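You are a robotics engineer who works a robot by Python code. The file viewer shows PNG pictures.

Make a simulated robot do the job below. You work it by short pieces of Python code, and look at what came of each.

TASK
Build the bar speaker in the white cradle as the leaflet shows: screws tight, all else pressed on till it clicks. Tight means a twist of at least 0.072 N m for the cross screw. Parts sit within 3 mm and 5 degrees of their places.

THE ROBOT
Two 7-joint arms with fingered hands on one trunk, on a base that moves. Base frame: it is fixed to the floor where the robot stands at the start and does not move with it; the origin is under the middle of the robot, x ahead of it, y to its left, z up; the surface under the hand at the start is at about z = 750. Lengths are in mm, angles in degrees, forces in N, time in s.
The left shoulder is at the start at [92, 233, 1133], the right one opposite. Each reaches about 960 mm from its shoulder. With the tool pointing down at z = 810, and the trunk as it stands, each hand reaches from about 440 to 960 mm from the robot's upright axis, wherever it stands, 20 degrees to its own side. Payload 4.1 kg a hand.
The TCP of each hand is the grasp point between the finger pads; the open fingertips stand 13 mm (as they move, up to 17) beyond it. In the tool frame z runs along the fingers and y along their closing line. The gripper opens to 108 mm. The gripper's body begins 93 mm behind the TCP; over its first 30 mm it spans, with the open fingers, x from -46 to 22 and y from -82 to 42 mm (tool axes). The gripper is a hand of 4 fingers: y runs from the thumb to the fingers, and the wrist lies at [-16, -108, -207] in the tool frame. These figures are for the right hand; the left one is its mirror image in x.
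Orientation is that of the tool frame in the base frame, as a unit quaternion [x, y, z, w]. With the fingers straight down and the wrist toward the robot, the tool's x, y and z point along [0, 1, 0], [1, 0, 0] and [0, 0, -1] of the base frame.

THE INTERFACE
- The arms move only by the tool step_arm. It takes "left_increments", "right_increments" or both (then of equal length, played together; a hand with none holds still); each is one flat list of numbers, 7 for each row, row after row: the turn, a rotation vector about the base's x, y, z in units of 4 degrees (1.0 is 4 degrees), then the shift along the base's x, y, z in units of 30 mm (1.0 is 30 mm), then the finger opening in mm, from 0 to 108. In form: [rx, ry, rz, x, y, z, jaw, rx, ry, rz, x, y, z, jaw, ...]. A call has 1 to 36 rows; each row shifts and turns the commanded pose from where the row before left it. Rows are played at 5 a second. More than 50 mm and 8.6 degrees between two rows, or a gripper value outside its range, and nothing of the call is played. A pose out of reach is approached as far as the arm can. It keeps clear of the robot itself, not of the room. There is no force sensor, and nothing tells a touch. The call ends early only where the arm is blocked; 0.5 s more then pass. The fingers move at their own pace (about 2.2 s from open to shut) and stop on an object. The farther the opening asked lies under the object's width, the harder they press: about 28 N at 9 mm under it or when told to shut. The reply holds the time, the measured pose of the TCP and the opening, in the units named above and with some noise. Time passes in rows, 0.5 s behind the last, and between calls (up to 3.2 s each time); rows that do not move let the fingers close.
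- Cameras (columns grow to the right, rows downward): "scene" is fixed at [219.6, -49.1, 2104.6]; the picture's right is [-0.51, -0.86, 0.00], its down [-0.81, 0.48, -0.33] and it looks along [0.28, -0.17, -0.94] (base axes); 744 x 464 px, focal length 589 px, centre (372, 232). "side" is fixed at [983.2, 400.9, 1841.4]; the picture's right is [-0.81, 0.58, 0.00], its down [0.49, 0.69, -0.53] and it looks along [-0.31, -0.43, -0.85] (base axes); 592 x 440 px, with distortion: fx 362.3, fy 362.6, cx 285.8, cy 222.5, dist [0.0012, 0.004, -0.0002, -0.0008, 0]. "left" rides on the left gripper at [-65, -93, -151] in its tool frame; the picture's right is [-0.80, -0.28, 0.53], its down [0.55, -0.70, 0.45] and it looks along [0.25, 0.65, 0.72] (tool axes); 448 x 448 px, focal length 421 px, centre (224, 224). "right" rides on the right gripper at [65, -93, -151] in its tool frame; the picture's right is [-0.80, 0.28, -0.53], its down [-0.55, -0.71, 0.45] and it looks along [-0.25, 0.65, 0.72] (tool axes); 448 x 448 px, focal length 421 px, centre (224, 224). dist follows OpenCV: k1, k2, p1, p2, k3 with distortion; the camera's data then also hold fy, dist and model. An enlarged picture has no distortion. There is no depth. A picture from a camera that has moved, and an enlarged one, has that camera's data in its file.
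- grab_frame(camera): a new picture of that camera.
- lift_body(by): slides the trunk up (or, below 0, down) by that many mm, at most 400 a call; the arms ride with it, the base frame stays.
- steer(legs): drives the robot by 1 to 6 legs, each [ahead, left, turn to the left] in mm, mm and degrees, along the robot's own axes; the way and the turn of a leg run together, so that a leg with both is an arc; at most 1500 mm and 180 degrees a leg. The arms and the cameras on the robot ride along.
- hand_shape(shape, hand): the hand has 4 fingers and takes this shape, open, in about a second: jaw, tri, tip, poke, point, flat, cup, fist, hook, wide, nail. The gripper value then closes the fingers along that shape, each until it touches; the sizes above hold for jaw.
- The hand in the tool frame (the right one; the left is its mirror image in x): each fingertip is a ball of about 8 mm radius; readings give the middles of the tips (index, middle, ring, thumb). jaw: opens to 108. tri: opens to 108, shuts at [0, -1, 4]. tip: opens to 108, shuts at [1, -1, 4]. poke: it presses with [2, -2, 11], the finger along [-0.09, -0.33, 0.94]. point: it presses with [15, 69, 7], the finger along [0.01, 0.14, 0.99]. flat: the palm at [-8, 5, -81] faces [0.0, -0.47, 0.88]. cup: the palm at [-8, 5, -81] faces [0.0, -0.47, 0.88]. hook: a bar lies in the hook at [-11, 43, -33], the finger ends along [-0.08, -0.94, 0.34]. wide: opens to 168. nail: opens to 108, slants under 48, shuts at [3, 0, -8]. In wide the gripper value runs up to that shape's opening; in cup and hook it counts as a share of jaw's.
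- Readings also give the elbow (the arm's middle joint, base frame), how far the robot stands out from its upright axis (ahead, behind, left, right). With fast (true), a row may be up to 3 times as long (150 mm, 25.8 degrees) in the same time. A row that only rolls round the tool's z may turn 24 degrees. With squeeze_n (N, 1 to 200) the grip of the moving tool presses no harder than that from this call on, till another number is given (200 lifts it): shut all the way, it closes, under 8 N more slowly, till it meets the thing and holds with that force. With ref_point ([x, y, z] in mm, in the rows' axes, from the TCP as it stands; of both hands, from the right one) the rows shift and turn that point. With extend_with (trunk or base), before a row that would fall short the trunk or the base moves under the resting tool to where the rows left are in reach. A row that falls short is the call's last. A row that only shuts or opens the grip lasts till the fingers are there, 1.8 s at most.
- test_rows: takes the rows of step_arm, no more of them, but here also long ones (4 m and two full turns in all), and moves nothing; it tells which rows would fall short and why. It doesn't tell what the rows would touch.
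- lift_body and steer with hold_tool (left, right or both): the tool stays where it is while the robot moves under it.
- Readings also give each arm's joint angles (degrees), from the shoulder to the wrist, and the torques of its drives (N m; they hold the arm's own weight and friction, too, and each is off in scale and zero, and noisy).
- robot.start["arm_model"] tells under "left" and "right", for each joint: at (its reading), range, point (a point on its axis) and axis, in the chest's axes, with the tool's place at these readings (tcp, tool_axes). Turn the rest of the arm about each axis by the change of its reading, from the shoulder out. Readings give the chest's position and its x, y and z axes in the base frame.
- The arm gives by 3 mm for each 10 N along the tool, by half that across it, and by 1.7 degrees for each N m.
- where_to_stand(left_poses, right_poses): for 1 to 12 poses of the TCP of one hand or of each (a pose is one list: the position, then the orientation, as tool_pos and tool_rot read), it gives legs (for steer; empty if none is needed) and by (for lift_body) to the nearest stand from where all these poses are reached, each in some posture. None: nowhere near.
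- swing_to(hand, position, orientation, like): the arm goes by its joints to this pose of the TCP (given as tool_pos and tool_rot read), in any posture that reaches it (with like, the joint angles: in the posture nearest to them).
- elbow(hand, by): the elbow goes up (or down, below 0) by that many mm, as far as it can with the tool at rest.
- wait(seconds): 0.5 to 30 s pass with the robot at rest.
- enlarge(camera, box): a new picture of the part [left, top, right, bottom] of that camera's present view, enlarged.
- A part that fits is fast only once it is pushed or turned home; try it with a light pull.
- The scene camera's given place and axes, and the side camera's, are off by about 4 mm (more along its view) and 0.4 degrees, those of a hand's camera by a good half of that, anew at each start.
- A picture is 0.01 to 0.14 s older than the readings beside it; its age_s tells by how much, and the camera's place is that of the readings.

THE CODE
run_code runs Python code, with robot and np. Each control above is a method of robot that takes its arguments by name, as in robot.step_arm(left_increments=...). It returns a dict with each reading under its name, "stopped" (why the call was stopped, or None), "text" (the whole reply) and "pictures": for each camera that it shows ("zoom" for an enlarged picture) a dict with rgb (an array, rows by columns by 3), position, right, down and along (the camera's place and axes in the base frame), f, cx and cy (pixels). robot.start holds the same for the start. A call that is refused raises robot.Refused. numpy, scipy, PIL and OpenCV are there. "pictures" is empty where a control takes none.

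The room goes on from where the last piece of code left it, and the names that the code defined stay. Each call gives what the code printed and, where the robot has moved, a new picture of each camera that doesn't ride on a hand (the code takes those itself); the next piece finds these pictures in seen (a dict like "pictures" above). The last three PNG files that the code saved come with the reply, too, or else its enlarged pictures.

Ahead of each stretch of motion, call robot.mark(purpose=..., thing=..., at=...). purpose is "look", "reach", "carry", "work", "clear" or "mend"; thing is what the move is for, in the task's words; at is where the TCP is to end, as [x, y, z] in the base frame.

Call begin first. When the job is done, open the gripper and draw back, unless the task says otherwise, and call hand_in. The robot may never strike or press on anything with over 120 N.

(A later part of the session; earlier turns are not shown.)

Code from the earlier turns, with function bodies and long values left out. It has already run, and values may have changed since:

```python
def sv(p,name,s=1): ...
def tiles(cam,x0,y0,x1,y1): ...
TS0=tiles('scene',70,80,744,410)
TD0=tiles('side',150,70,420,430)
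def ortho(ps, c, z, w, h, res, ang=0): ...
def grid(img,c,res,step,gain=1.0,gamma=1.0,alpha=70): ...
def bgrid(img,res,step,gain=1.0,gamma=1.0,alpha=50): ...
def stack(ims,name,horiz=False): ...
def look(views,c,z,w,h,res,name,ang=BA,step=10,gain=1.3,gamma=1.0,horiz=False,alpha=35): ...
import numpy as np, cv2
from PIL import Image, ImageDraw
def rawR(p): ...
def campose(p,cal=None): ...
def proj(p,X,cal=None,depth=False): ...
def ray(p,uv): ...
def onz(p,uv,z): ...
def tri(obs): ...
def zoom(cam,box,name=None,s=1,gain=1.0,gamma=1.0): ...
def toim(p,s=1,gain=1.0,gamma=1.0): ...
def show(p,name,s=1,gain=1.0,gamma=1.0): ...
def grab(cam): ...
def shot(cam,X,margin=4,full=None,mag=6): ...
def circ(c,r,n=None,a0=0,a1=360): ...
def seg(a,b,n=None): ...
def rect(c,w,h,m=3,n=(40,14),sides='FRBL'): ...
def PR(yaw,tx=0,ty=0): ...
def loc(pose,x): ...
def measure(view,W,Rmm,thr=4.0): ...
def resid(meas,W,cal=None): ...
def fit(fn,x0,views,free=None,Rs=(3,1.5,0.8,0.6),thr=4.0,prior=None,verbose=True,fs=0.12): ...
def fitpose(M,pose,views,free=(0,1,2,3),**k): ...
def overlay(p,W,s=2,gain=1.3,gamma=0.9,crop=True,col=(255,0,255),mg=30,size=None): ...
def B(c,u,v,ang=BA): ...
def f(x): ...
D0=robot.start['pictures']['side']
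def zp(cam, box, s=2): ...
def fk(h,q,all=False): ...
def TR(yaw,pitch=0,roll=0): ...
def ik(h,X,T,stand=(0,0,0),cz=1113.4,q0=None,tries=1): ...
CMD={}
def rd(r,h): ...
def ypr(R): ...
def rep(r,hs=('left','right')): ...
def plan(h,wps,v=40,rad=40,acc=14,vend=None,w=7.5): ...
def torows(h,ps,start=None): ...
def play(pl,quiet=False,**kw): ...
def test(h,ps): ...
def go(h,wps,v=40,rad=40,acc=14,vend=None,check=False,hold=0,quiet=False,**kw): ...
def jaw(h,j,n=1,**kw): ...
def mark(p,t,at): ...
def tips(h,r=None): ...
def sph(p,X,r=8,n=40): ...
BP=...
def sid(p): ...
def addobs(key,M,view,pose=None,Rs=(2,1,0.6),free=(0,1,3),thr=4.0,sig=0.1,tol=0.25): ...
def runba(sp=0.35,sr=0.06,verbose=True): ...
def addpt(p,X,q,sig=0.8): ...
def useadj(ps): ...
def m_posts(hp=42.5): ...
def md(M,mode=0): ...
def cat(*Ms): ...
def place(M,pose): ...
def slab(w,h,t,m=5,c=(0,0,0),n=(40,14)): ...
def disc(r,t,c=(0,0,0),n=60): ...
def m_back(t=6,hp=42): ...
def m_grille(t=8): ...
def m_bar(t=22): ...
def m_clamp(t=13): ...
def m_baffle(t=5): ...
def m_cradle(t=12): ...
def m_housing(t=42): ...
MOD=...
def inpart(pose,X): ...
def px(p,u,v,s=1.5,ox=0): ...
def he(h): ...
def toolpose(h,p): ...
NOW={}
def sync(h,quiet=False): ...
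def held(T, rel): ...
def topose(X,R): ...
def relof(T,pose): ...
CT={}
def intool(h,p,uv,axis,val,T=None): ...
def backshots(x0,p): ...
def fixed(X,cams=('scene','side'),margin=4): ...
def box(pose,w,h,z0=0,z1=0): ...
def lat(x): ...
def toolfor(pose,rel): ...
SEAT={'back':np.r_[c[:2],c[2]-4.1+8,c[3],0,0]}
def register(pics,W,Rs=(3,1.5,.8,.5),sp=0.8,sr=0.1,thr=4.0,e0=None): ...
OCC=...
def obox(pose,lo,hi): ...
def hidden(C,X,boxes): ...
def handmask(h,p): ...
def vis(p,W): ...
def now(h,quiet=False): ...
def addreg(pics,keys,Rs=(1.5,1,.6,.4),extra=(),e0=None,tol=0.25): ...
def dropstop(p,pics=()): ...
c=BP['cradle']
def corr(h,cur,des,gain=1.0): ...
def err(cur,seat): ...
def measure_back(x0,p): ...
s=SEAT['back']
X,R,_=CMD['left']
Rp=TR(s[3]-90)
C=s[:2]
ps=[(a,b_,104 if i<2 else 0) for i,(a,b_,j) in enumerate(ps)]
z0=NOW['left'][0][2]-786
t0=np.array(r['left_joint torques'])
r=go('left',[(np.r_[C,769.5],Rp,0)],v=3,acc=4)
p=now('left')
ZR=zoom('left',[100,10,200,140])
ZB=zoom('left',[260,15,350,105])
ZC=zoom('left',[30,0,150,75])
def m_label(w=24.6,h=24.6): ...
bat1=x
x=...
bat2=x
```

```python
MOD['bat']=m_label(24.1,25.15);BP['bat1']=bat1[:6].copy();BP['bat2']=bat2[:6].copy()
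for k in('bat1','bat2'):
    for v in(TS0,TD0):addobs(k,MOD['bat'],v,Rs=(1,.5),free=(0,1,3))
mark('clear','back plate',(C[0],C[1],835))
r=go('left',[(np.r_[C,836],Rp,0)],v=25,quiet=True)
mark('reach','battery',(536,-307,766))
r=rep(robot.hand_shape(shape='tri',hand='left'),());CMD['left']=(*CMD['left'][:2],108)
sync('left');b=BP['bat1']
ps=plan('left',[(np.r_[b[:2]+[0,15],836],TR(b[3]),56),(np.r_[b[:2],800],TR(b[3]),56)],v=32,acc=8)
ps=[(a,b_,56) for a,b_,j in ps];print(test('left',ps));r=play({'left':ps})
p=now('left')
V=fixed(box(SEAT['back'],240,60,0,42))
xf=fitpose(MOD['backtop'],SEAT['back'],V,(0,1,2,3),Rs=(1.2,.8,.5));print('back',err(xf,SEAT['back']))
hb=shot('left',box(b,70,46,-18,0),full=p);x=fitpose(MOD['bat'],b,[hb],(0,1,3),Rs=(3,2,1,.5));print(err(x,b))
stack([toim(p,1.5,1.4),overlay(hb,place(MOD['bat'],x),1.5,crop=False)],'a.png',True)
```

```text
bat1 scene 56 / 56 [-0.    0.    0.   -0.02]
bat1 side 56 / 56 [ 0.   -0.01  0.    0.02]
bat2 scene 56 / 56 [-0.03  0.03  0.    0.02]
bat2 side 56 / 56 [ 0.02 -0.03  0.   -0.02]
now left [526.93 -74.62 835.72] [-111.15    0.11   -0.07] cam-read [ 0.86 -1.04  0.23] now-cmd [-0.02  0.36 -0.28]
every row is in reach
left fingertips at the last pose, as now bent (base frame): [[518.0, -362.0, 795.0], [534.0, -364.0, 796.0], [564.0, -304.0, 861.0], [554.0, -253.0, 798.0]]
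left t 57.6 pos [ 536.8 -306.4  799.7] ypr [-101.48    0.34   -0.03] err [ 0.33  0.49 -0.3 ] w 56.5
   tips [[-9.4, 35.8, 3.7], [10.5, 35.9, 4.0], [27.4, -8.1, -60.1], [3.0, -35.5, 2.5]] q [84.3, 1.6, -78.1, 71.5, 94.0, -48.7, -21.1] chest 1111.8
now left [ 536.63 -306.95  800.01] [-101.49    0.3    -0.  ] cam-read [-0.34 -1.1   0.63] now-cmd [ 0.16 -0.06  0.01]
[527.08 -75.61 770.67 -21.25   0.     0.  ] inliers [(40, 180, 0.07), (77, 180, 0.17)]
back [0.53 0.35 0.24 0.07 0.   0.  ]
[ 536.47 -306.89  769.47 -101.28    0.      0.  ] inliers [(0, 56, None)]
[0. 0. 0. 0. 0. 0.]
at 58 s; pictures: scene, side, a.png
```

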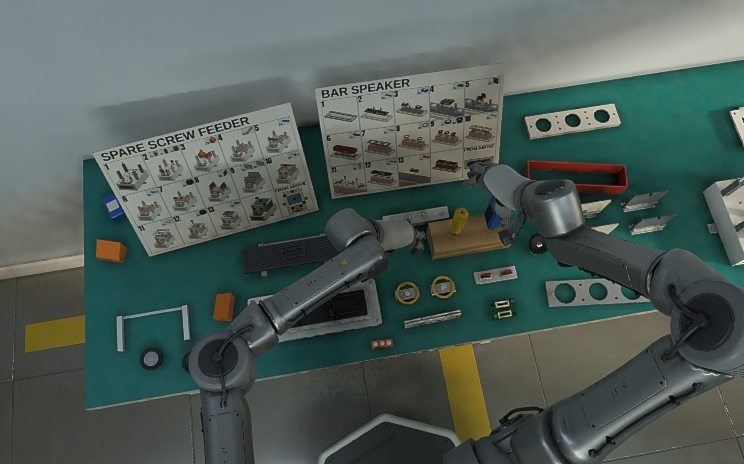

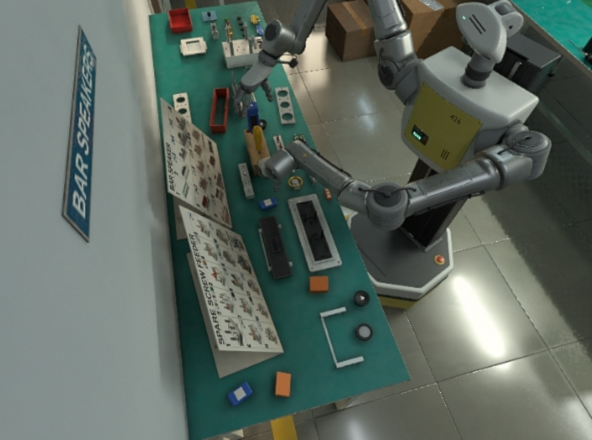

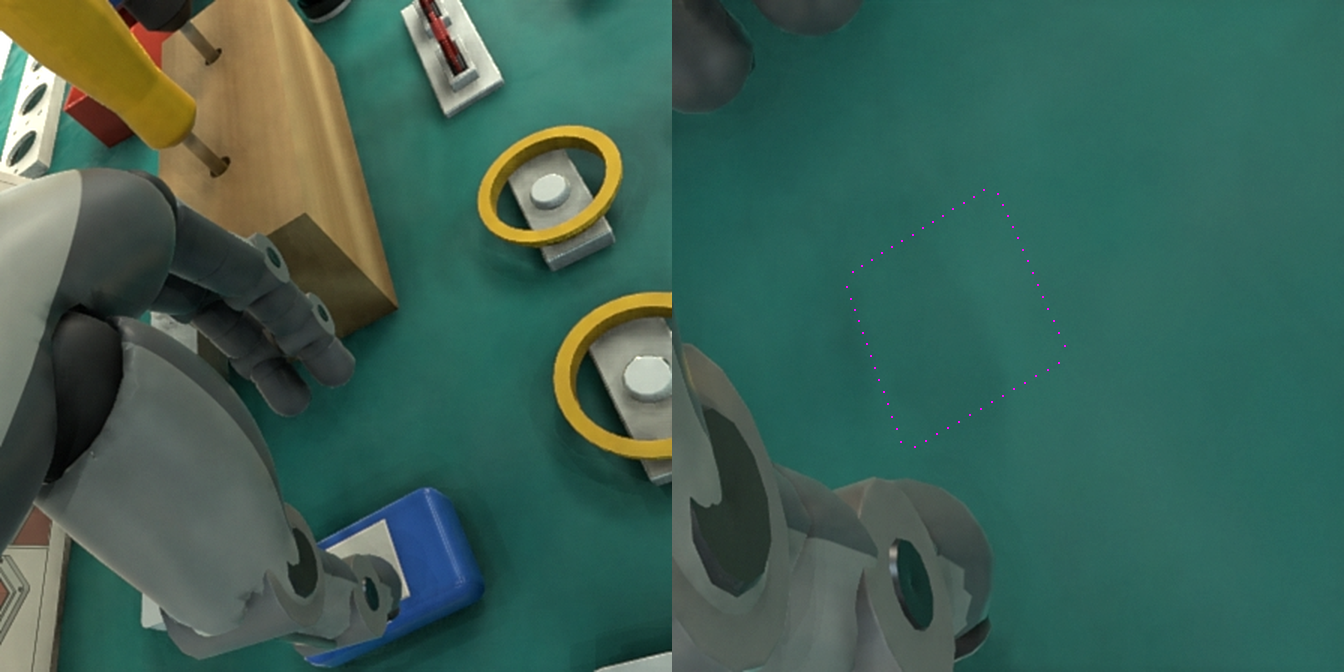

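```python
print(np.array([a for a,b_,j in ps]))
Sx=seen['scene'];Sx['cam']='scene';Dx=seen['side'];Dx['cam']='side'
g=onz(p,np.array([368,562])/1.5,769.5);print(g)
V=fixed(box(np.r_[g,0,0,0],120,120,-18,0))
look([V[0],V[1],p],g[:2],769.5,140,140,0.28,'a.png',ang=0,horiz=True)
d=np.abs(Dx['rgb'].astype(float)-D0['rgb']).sum(2);Image.fromarray(np.clip(d*1.5,0,255).astype(np.uint8)).resize((1184,880)).save('b.png')
```

```text
[[ 527.28  -82.55  835.73]
 [ 527.97  -98.39  835.75]
 [ 529.02 -122.14  835.78]
 [ 530.37 -152.88  835.82]
 [ 531.76 -184.69  835.86]
 [ 533.16 -216.49  835.9 ]
 [ 534.55 -248.29  835.94]
 [ 535.89 -279.    835.4 ]
 [ 536.46 -297.52  821.87]
 [ 536.47 -303.83  807.33]
 [ 536.47 -306.89  800.  ]]
[ 553.65 -292.5   769.5 ]
at 58 s; pictures: a.png, b.png
```

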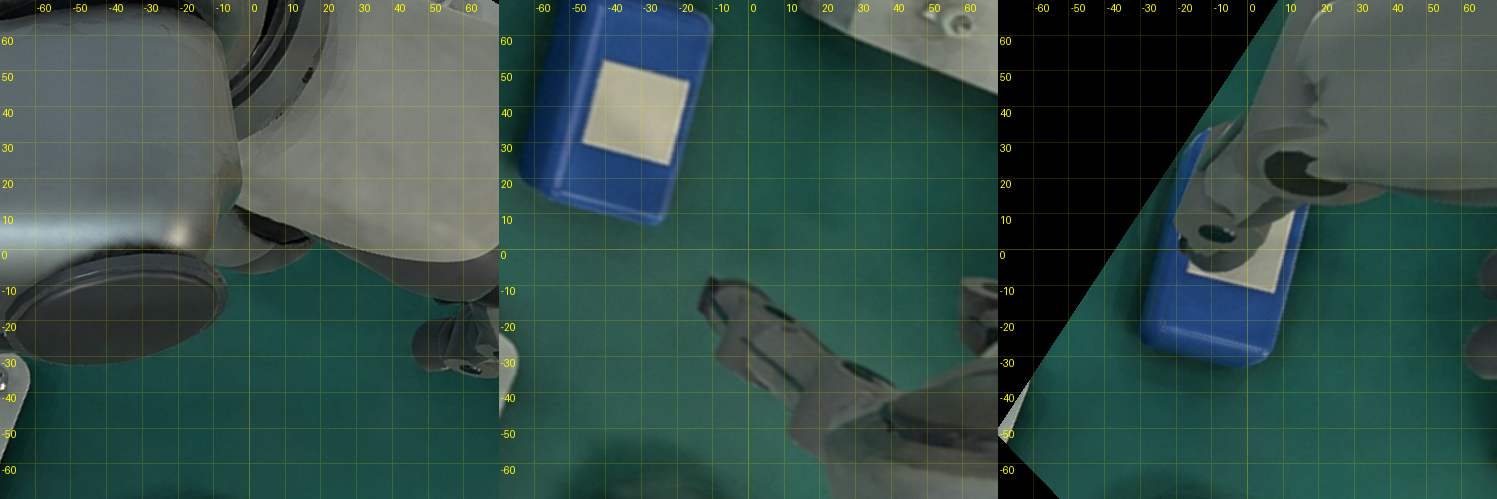

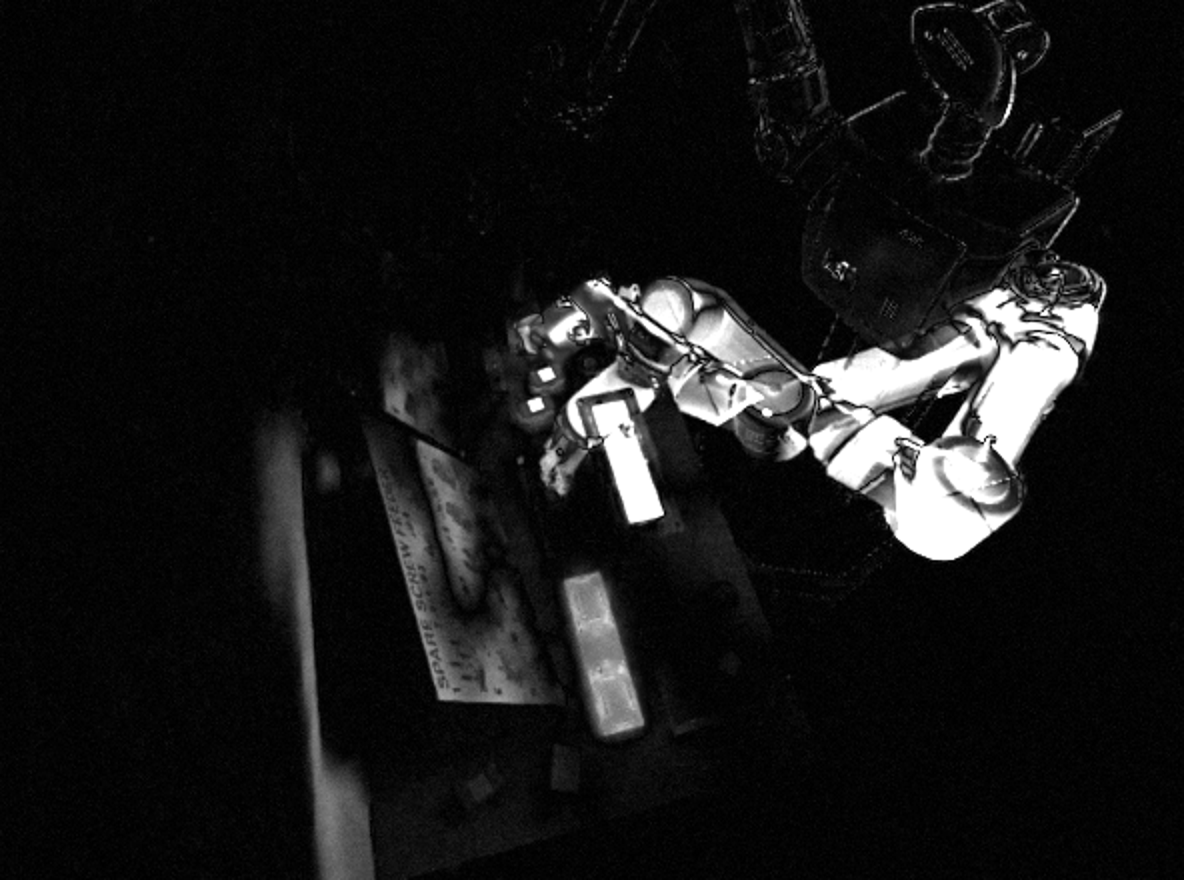

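```python
x0=np.array([591.7,-261,769.5,-104,0,0])
for i in range(2):
    V=fixed(box(x0,90,70,-18,0),('side',))
    x=fitpose(MOD['bat'],x0,V,(0,1,3),Rs=(4,2,1,.5))
p=grab('left');print(p['position'],p['age_s'])
look(V,x[:2],769.5,140,140,0.25,'a.png',ang=x[3],horiz=True);show(p,'b.png',1.5,1.4)
```

```text
[ 591.67 -261.05  769.5  -104.39    0.      0.  ] inliers [(56, 56, 0.05)]
[ 591.67 -261.05  769.5  -104.4     0.      0.  ] inliers [(56, 56, 0.06)]
[ 491.3 -204.3  952.2] 0.028
at 58 s; pictures: a.png, b.png
```

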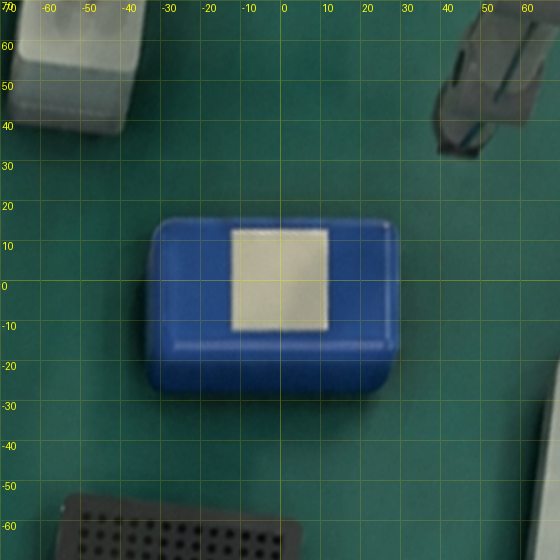

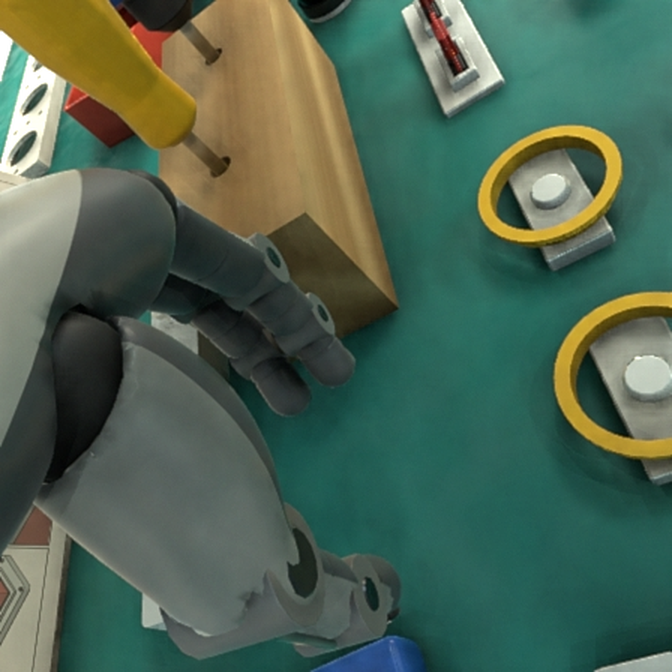

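```python
ZD=zoom('left',[30,0,180,130]);show(ZD,'b.png',1.8,1.4)
BP['bat1b']=x.copy();b=BP['bat1b'];addobs('bat1b',MOD['bat'],V[0],Rs=(1,.5),free=(0,1,3))
Rg=TR(b[3],-1.0);G=b[:3]-Rg@np.array([1.0,-0.8,0])
mark('reach','battery',(G[0],G[1],766))
sync('left')
r=go('left',[(np.r_[G[:2],803],Rg,52),(np.r_[G[:2],788],Rg,52)],v=22,acc=8,rad=10)
p=now('left')
hb=shot('left',box(b,70,46,-18,0),full=p);x=fitpose(MOD['bat'],b,[hb],(0,1,3),Rs=(3,2,1,.5));print(err(x,b))
stack([toim(p,1.5,1.4),overlay(hb,place(MOD['bat'],x),1.5,crop=False)],'a.png',True)
```

```text
bat1b side 56 / 56 [-0. -0.  0.  0.]
now left [ 536.72 -306.92  800.04] [-101.48    0.29    0.01] cam-read [-0.16 -1.05  0.68] now-cmd [ 0.25 -0.04  0.04]
left t 59.5 pos [ 590.4 -261.3  788.6] ypr [-104.13   -1.07   -0.21] err [-0.1   0.28  0.6 ] w 52.8
   tips [[-9.4, 34.4, 4.4], [9.9, 34.3, 4.0], [27.4, -8.1, -60.1], [2.6, -33.7, 3.2]] q [80.7, 3.9, -72.8, 64.1, 99.7, -54.2, -37.4] chest 1111.8
now left [ 589.78 -261.72  788.07] [-104.03   -0.98   -0.19] cam-read [-1.24 -0.83 -1.05] now-cmd [-0.72 -0.14  0.07]
[ 592.19 -257.66  769.5  -112.55    0.      0.  ] inliers [(3, 56, 0.03)]
[ 0.34 -3.41  0.   -8.15  0.    0.  ]
at 59 s; pictures: scene, side, b.png, a.png
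```

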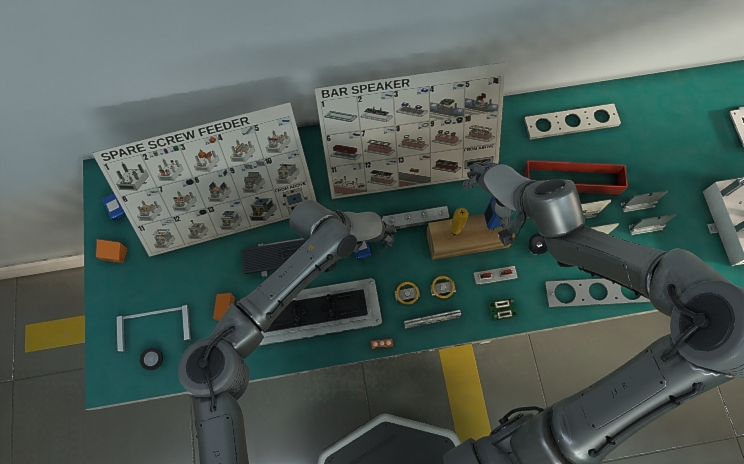

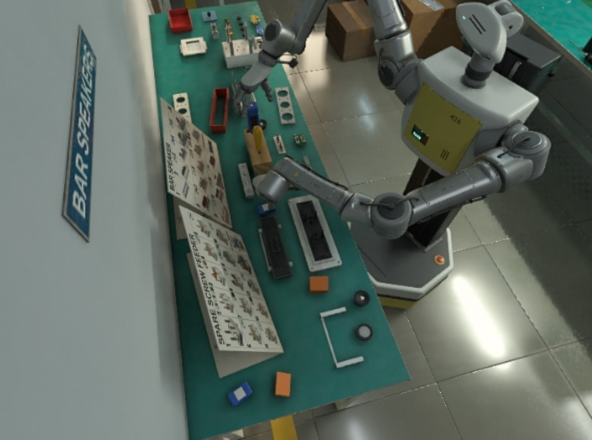

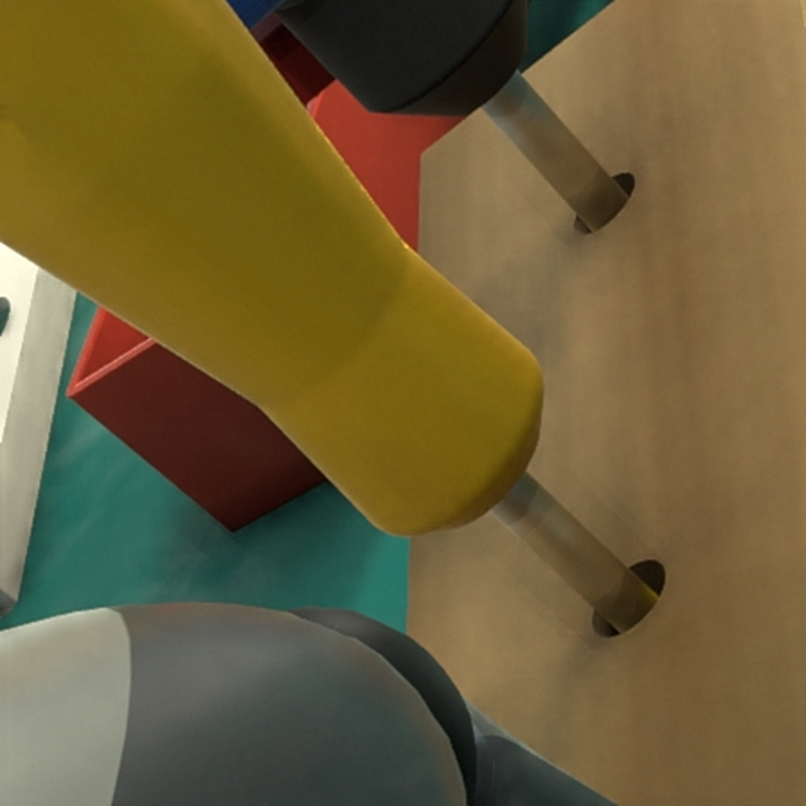

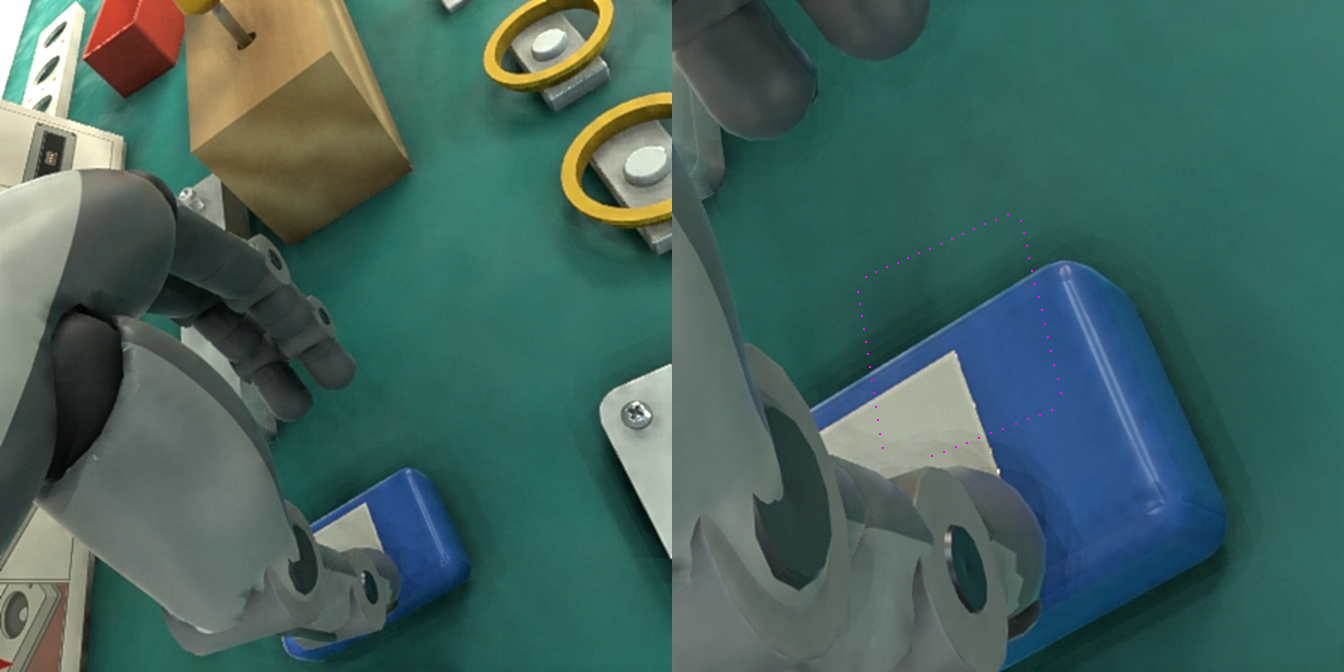

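```python
g=onz(hb,np.array([958-672,352])/1.5,769.5);x0=np.r_[B(g,-12,-12.6,-104.5),769.5,-104.5,0,0];print(x0)
x1=fitpose(MOD['bat'],x0,[hb],(0,1,3),Rs=(2,1,.5))
r=rep(robot.wait(seconds=1.0),('left',))
p=now('left');hb=shot('left',box(x1,70,46,-18,0),full=p);x2=fitpose(MOD['bat'],x1,[hb],(0,1,3),Rs=(4,2,1,.5))
V=fixed(box(x2,100,90,-18,0))
look(V,x2[:2],769.5,140,140,0.2,'a.png',ang=x2[3],horiz=True)
Vg=fixed(box(BP['grille'],240,60));fitpose(MOD['grille'],BP['grille'],Vg,(0,1,3),Rs=(2,1,.5));print(BP['grille'])
```

```text
[ 607.41 -246.89  769.5  -104.5     0.      0.  ]
[ 607.47 -247.23  769.5  -103.4     0.      0.  ] inliers [(20, 56, 0.0)]
left t 60.5 pos [ 590.5 -261.4  788.8] ypr [-104.14   -1.05   -0.1 ] err [-0.    0.18  0.8 ] w 52.8
   tips [[-9.4, 34.4, 4.4], [9.9, 34.3, 4.0], [27.4, -8.1, -60.1], [2.6, -33.7, 3.2]] q [80.8, 3.9, -72.9, 64.1, 99.7, -54.2, -37.3] chest 1111.8
now left [ 589.91 -261.8   788.3 ] [-104.03   -0.98   -0.12] cam-read [-1.19 -0.8  -1.  ] now-cmd [-0.6  -0.23  0.3 ]
[ 607.57 -247.31  769.5  -103.43    0.      0.  ] inliers [(20, 56, 0.01)]
[673.13 -99.66 771.24 -21.31   0.     0.  ] inliers [(49, 216, 0.1), (87, 216, 0.1)]
[673.08 -99.64 771.24 -21.32   0.     0.  ]
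at 60 s; pictures: scene, side, a.png
```

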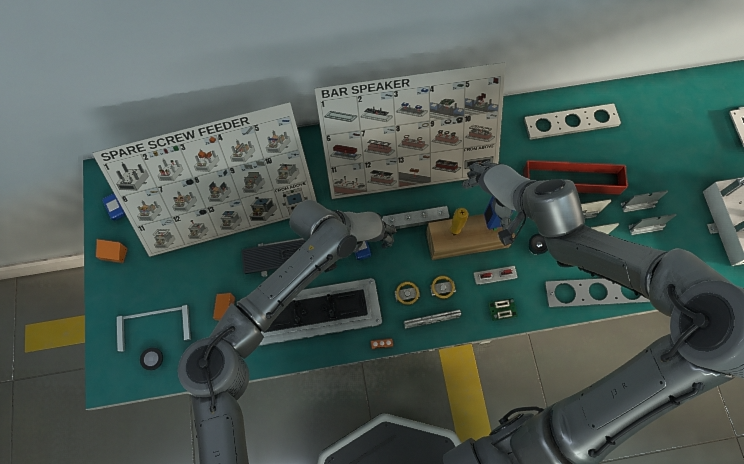

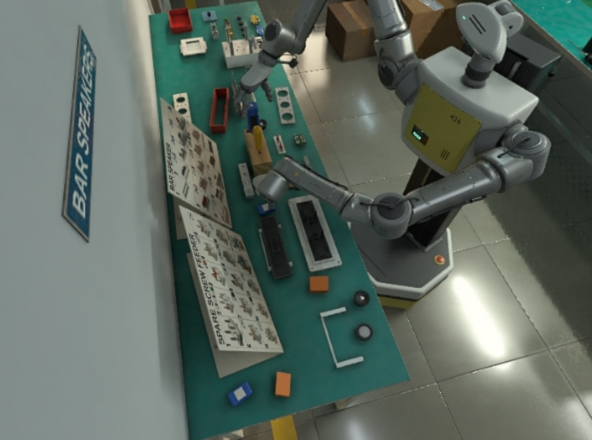

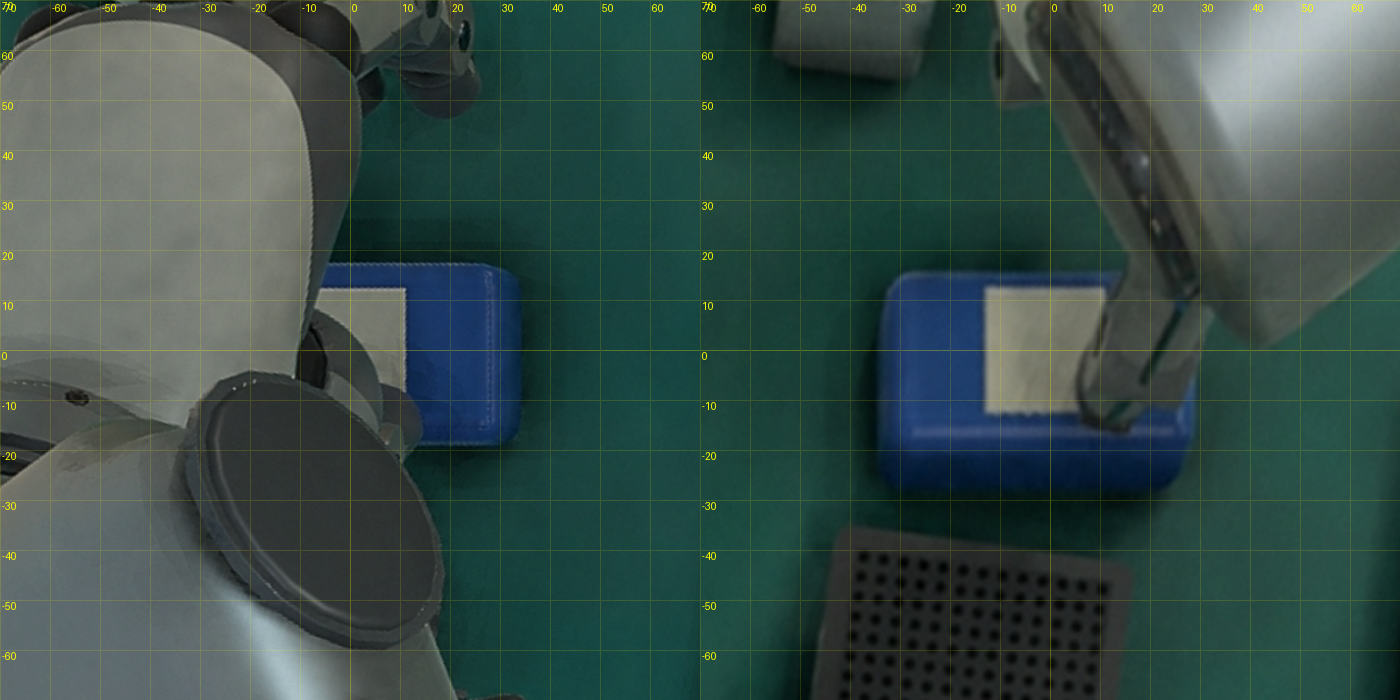

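```python
b=fitpose(MOD['bat'],x2,V,(0,1,3),Rs=(2,1,.5))
Rg=TR(b[3],-1.0);G=loc(b,(4,5.0,0))
mark('reach','battery',(G[0],G[1],766))
sync('left')
r=go('left',[(np.r_[G[:2],788],Rg,48),(np.r_[G[:2],766],Rg,48)],v=10,acc=6,rad=5)
p=now('left')
r=jaw('left',0,squeeze_n=16)
p=now('left');x0=np.r_[loc(b,(0,4,0)),b[3:]]
hb=shot('left',box(x0,70,46,-18,0),full=p);x=fitpose(MOD['bat'],x0,[hb],(0,1,3),Rs=(3,2,1,.5));REL=relof(CT['left'],x);print(REL[0])
stack([toim(p,1.5,1.4),overlay(hb,place(MOD['bat'],x),1.5,crop=False)],'a.png',True)
```

```text
[ 608.48 -247.41  769.5  -103.39    0.      0.  ] inliers [(23, 56, 0.06), (44, 56, 0.04)]
now left [ 589.91 -261.8   788.3 ] [-104.03   -0.98   -0.12] cam-read [-1.19 -0.8  -1.  ] now-cmd [-0.6  -0.23  0.3 ]
left t 61.7 pos [ 602.9 -251.   764.6] ypr [-103.56   -1.24    0.26] err [-0.53  0.35 -1.4 ] w 48.9
   tips [[-8.7, 30.7, 3.7], [10.1, 31.9, 4.3], [27.4, -8.1, -60.1], [3.0, -32.2, 2.6]] q [79.1, 3.4, -73.4, 60.5, 100.5, -53.4, -41.4] chest 1112.7
now left [ 603.43 -250.93  765.65] [-103.56   -1.28    0.26] cam-read [1.07 0.14 2.09] now-cmd [ 0.    0.42 -0.35]
left t 63.2 pos [ 603.3 -250.6  765. ] ypr [-103.56   -1.12    0.25] err [-0.13  0.75 -1.  ] w 30.5
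   tips [[-9.4, 18.2, 3.8], [10.2, 18.2, 3.9], [26.0, -8.2, -61.7], [2.3, -29.2, 2.2]] q [79.2, 3.4, -73.4, 60.6, 100.4, -53.4, -41.3] chest 1112.7
now left [ 603.78 -250.51  766.  ] [-103.54   -1.19    0.29] cam-read [0.95 0.17 1.99] now-cmd [ 0.34  0.84 -0.  ]
[ 609.19 -246.43  769.5  -103.29    0.      0.  ] inliers [(26, 56, 0.02)]
[ 3.88 -4.99 -2.6 ]
at 63 s; pictures: scene, side, a.png
```

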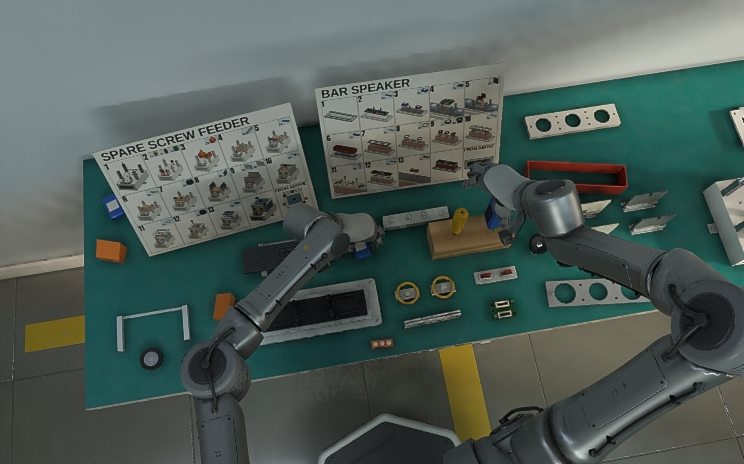

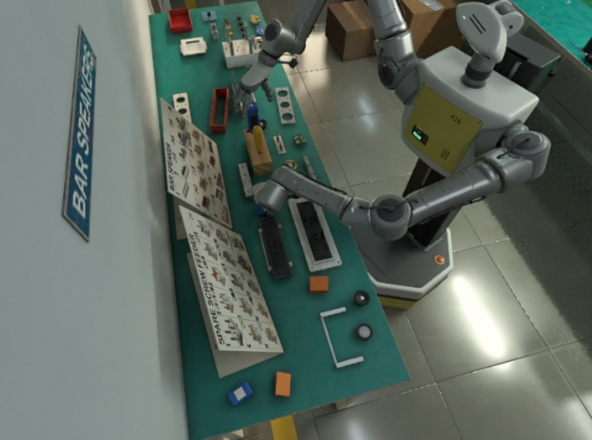

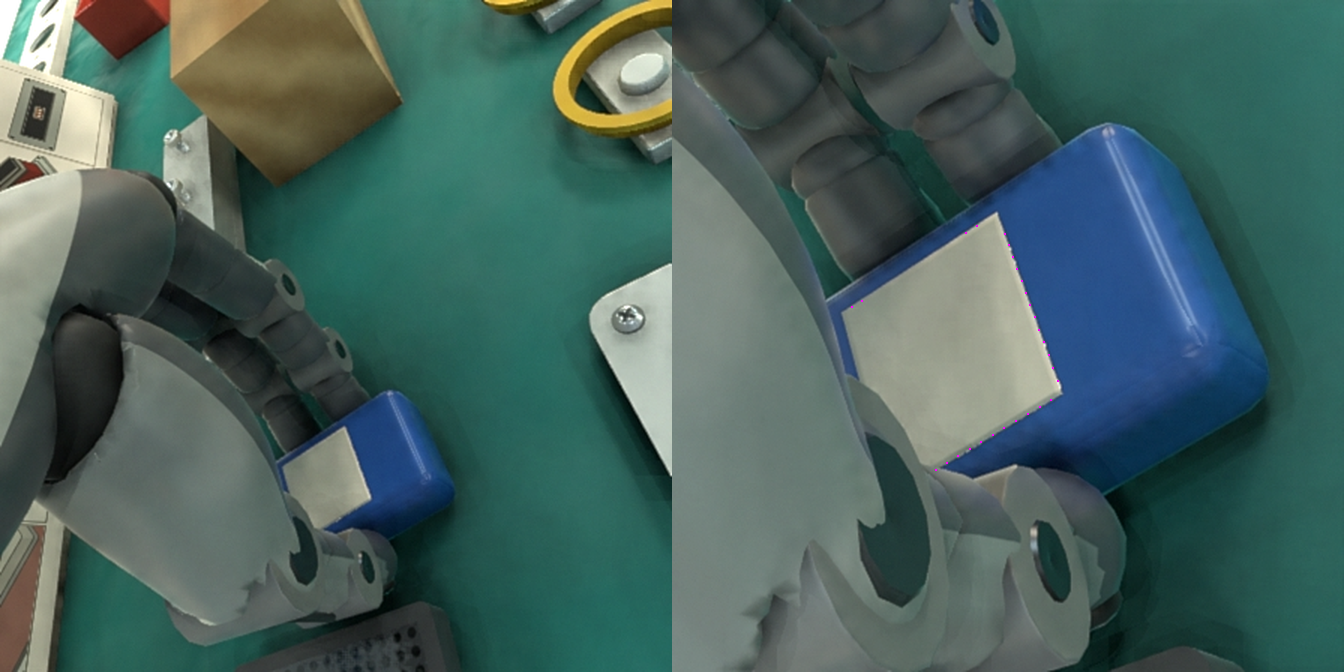

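```python
BP['backc']=np.r_[loc(SEAT['back'],(0.3,0.15,-0.2)),SEAT['back'][3:]];s=BP['backc']
sb=np.r_[loc(s,(78,0,18.6)),s[3:]]
Xt,Rt=toolfor(sb,REL);mark('carry','battery',Xt)
sync('left');X=CMD['left'][0];du=PR(s[3])[:,0]
r=go('left',[(np.r_[X[:2]+[-2,-4],838],),(np.r_[(Xt+6*du)[:2],838],Rt),(Xt+1.0*du+[0,0,11],)],v=30,acc=7,rad=35,check=True,hold=1)
p=now('left');x0=held(CT['left'],REL)
hb=shot('left',box(x0,70,46,-18,0),full=p)
Hc=[shot('left',loc(c,[(150,55,-4),(150,-55,-16),(100,-55,-16),(100,55,-4)]),full=p),shot('left',loc(c,[(100,-55,-16),(100,-30,0),(20,-55,-16),(20,-30,0)]),full=p)]
V=fixed(box(sb,100,70,-18,12))
stack([toim(p,1.5,1.6),overlay(hb,cat(place(MOD['bat'],x0),place(MOD['backtop'],s)),1.5,1.8,crop=False)],'a.png',True)
look(V,sb[:2],x0[2],130,100,0.18,'b.png',ang=s[3],horiz=True,gain=1.8)
```

```text
now left [ 603.78 -250.51  766.  ] [-103.54   -1.19    0.29] cam-read [0.95 0.17 1.99] now-cmd [ 0.34  0.84 -0.  ]
left t 68.3 pos [ 502.  -154.5  797.3] ypr [-21.35  -0.96   0.18] err [ 0.47 -0.14 -0.03] w 27.2
   tips [[-9.6, 18.4, 3.8], [8.9, 19.1, 4.8], [27.1, -4.2, -71.0], [2.3, -29.2, 2.2]] q [72.3, 17.3, -86.7, 115.4, 30.1, -86.9, 94.7] chest 1111.5
now left [ 501.79 -154.22  797.69] [-21.35  -1.02   0.16] cam-read [-0.42  0.57  0.79] now-cmd [0.26 0.14 0.37]
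at 68 s; pictures: scene, side, a.png, b.png
```

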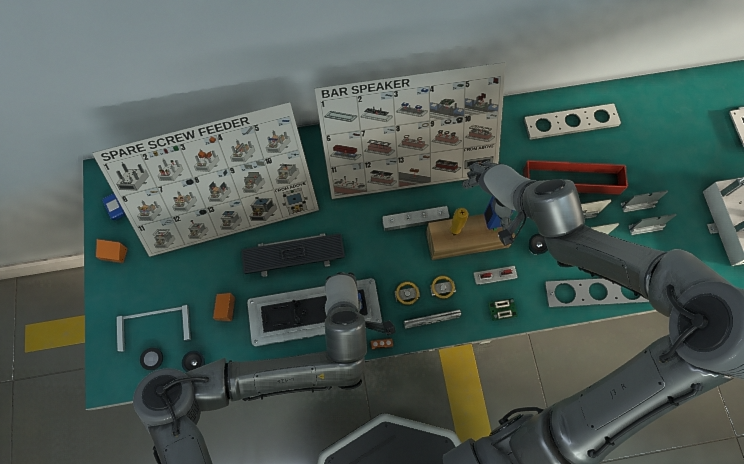

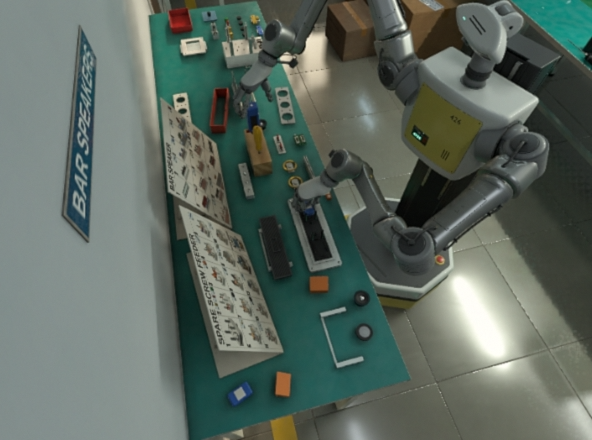

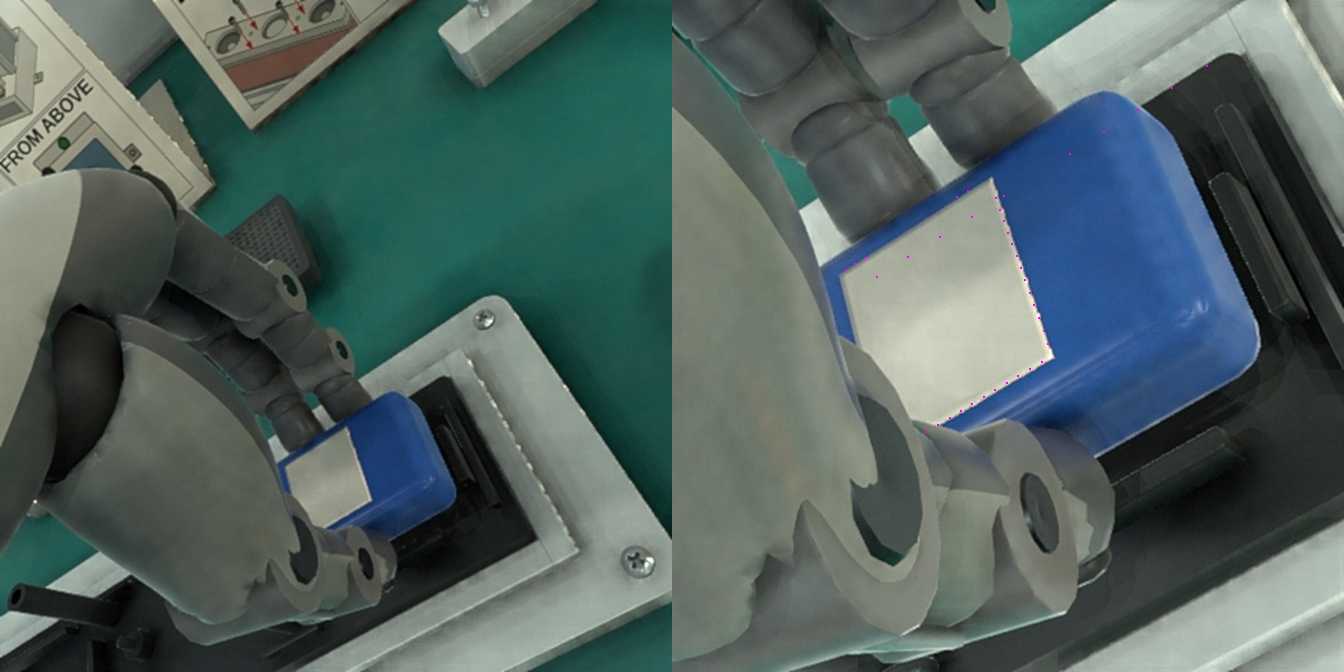

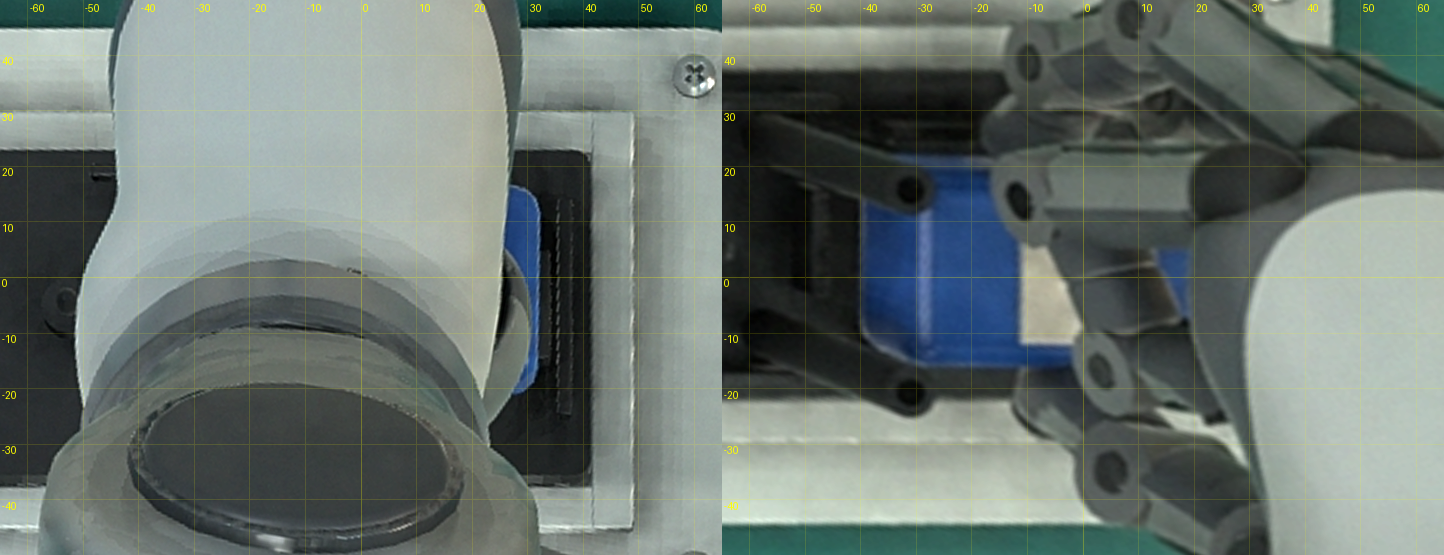

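```python
def bestshift(pics,W,rng=2.4,st=0.6,thr=4.0):
    """coarse search over camera shifts by summed edge strength"""
    g=np.arange(-rng,rng+.01,st);S=np.array(np.meshgrid(g,g,g)).reshape(3,-1).T;tot=np.zeros(len(S))
    for q in pics:
        q.pop('adj',None);ok=vis(q,W);uv,z=proj(q,W[:,:3],depth=True);h,w=q['rgb'].shape[:2]
        ok&=(uv[:,0]>15)&(uv[:,0]<w-15)&(uv[:,1]>15)&(uv[:,1]<h-15)&(z>20)
        if ok.sum()<3:continue
        Wq=W[ok];t=proj(q,Wq[:,:3]+.1*Wq[:,3:6])-uv[ok];t/=np.linalg.norm(t,axis=1,keepdims=True);n=np.c_[t[:,1],-t[:,0]]
        sg=max(1.0,0.2*q['f']/z[ok].mean());f=cv2.GaussianBlur(np.sqrt(q['rgb'].astype(np.float32)+4)*11,(0,0),sg)
        gx=cv2.Sobel(f,-1,1,0)/8*sg;gy=cv2.Sobel(f,-1,0,1)/8*sg
        U=proj(q,Wq[None,:,:3]-S[:,None]).astype(np.float32)-.5
        a=cv2.remap(gx,U[...,0],U[...,1],1)*n[None,:,0,None]+cv2.remap(gy,U[...,0],U[...,1],1)*n[None,:,1,None]
        tot+=np.sqrt(np.minimum(np.linalg.norm(a,axis=2),25)).sum(1)
    tot*=np.exp(-0.5*(S**2).sum(1)/6.0**2)
    return np.r_[0,0,0,S[tot.argmax()]]
def regstatic(pics,keys,extra=(),occ=()):
    OCC[:]=list(occ)
    W=cat(*[place(MOD[m],BP[k]) for k,m in keys]);e0=bestshift(pics,W)
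    e=addreg(pics,keys,Rs=(.8,.5,.4),extra=extra,e0=e0);OCC[:]=[];return e
MOD['rim']=cat(rect((0,0,0),257,77,3),slab(298,110,12,12,(0,0,-4.1)))
occ=[obox(x0,(-31,-19,-19),(31,19,1)),obox(s,(-120,-30,-8),(120,30,0.5))]
e=regstatic(Hc,[('cradle','rim')],extra=[hb,p],occ=occ)
x=fitpose(MOD['bat'],x0,[hb,V[1]],(0,1,2,3),Rs=(1.5,1,.5));print(err(x,sb))
xh=fitpose(MOD['bat'],x0,[hb],(0,1,3),Rs=(1.5,1,.5));print(err(xh,sb))
x6=fitpose(MOD['bat'],x,[hb,V[1]],range(6),Rs=(.6,.5));print(err(x6,sb))
stack([overlay(q,cat(place(MOD['rim'],c),place(MOD['bat'],x)),1.3,1.3,crop=False) for q in (Hc[0],Hc[1])],'a.png',True)
```

```text
reg [ 0.02  0.01 -0.02  0.96  0.07 -1.44] 43 / 43
[ 498.12 -148.77  800.54  -22.2    -0.18   -0.16] inliers [(28, 56, 0.03), (22, 56, 0.06)]
[ 0.92 -0.18 11.71 -0.88 -0.18 -0.16]
[ 498.11 -148.81  800.6   -21.98   -0.18   -0.16] inliers [(28, 56, 0.04)]
[ 0.96 -0.18 11.77 -0.66 -0.18 -0.16]
[ 498.   -149.02  800.58  -22.36   -0.19   -2.58] inliers [(28, 56, 0.02), (25, 56, 0.05)]
[ 1.19 -0.2  11.75 -1.04 -0.19 -2.58]
at 68 s; pictures: a.png
```

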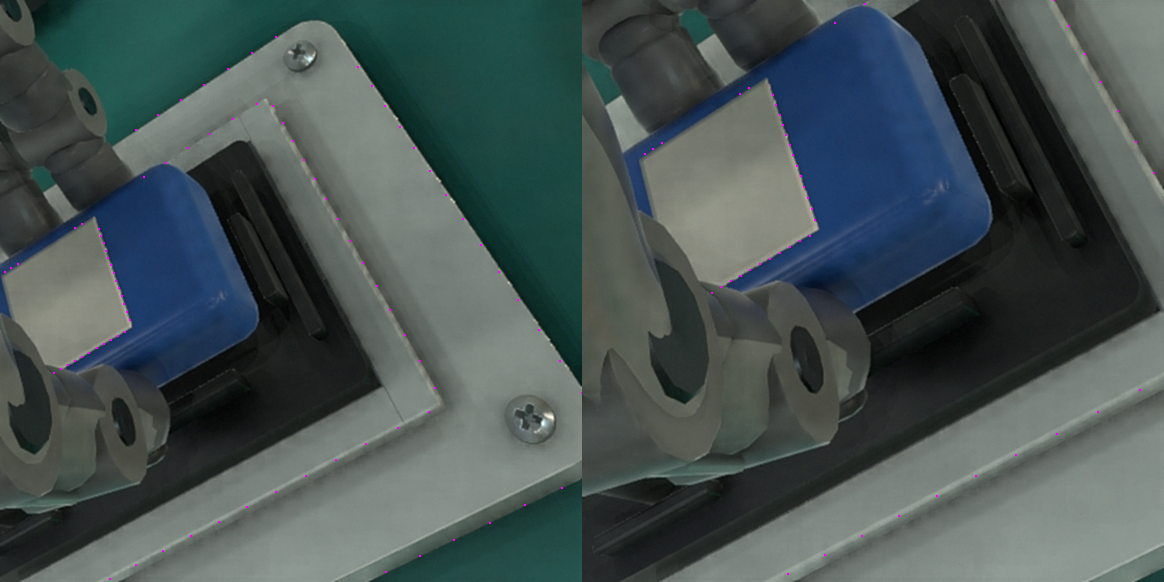

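```python
cur=x.copy();cur[4:6]=[-0.2,-1.0]
X,R=corr('left',cur,sb)
r=go('left',[(X+[0,0,7.5],R),(X+[0,0,-2.5],R)],v=3,acc=3,hold=1,rad=1)
p=now('left')
hb=shot('left',box(sb,70,46,-18,0),full=p)
Hc=[shot('left',loc(c,[(150,55,-4),(150,-55,-16),(100,-55,-16),(100,55,-4)]),full=p),shot('left',loc(c,[(100,-55,-16),(100,-30,0),(20,-55,-16),(20,-30,0)]),full=p)]
V=fixed(box(sb,100,70,-18,12),('side',))
occ=[obox(sb,(-31,-19,-19),(31,19,1)),obox(s,(-120,-30,-8),(120,30,0.5))]
e=regstatic(Hc,[('cradle','rim')],extra=[hb,p],occ=occ)
x=fitpose(MOD['bat'],sb+[0,0,1,0,0,0],[hb,V[0]],(0,1,2,3),Rs=(2,1,.5));print(err(x,sb))
stack([overlay(q,cat(place(MOD['rim'],c),place(MOD['bat'],x)),1.5,1.8,crop=False) for q in (Hc[0],hb)],'a.png',True)
```

```text
left t 70.2 pos [ 502.7 -153.8  789.5] ypr [-20.54  -1.49   1.34] err [ 0.56 -0.33  6.43] w 27.6
   tips [[-10.3, 17.3, 3.9], [9.3, 18.5, 4.2], [27.1, -4.2, -71.0], [2.3, -29.2, 2.2]] q [71.8, 16.3, -87.7, 114.2, 28.9, -87.8, 95.1] chest 1111.4
now left [ 501.98 -153.86  788.61] [-20.59  -1.45   1.32] cam-read [-1.44 -0.12 -1.77] now-cmd [-0.16 -0.39  5.54]
reg [ 0.03 -0.08  0.03  1.54  0.52  0.39] 47 / 55
[ 497.16 -148.83  793.3   -21.94    0.      0.  ] inliers [(28, 56, 0.07), (21, 56, 0.21)]
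[ 1.32 -1.05  4.46 -0.62  0.    0.  ]
at 70 s; pictures: scene, side, a.png
```

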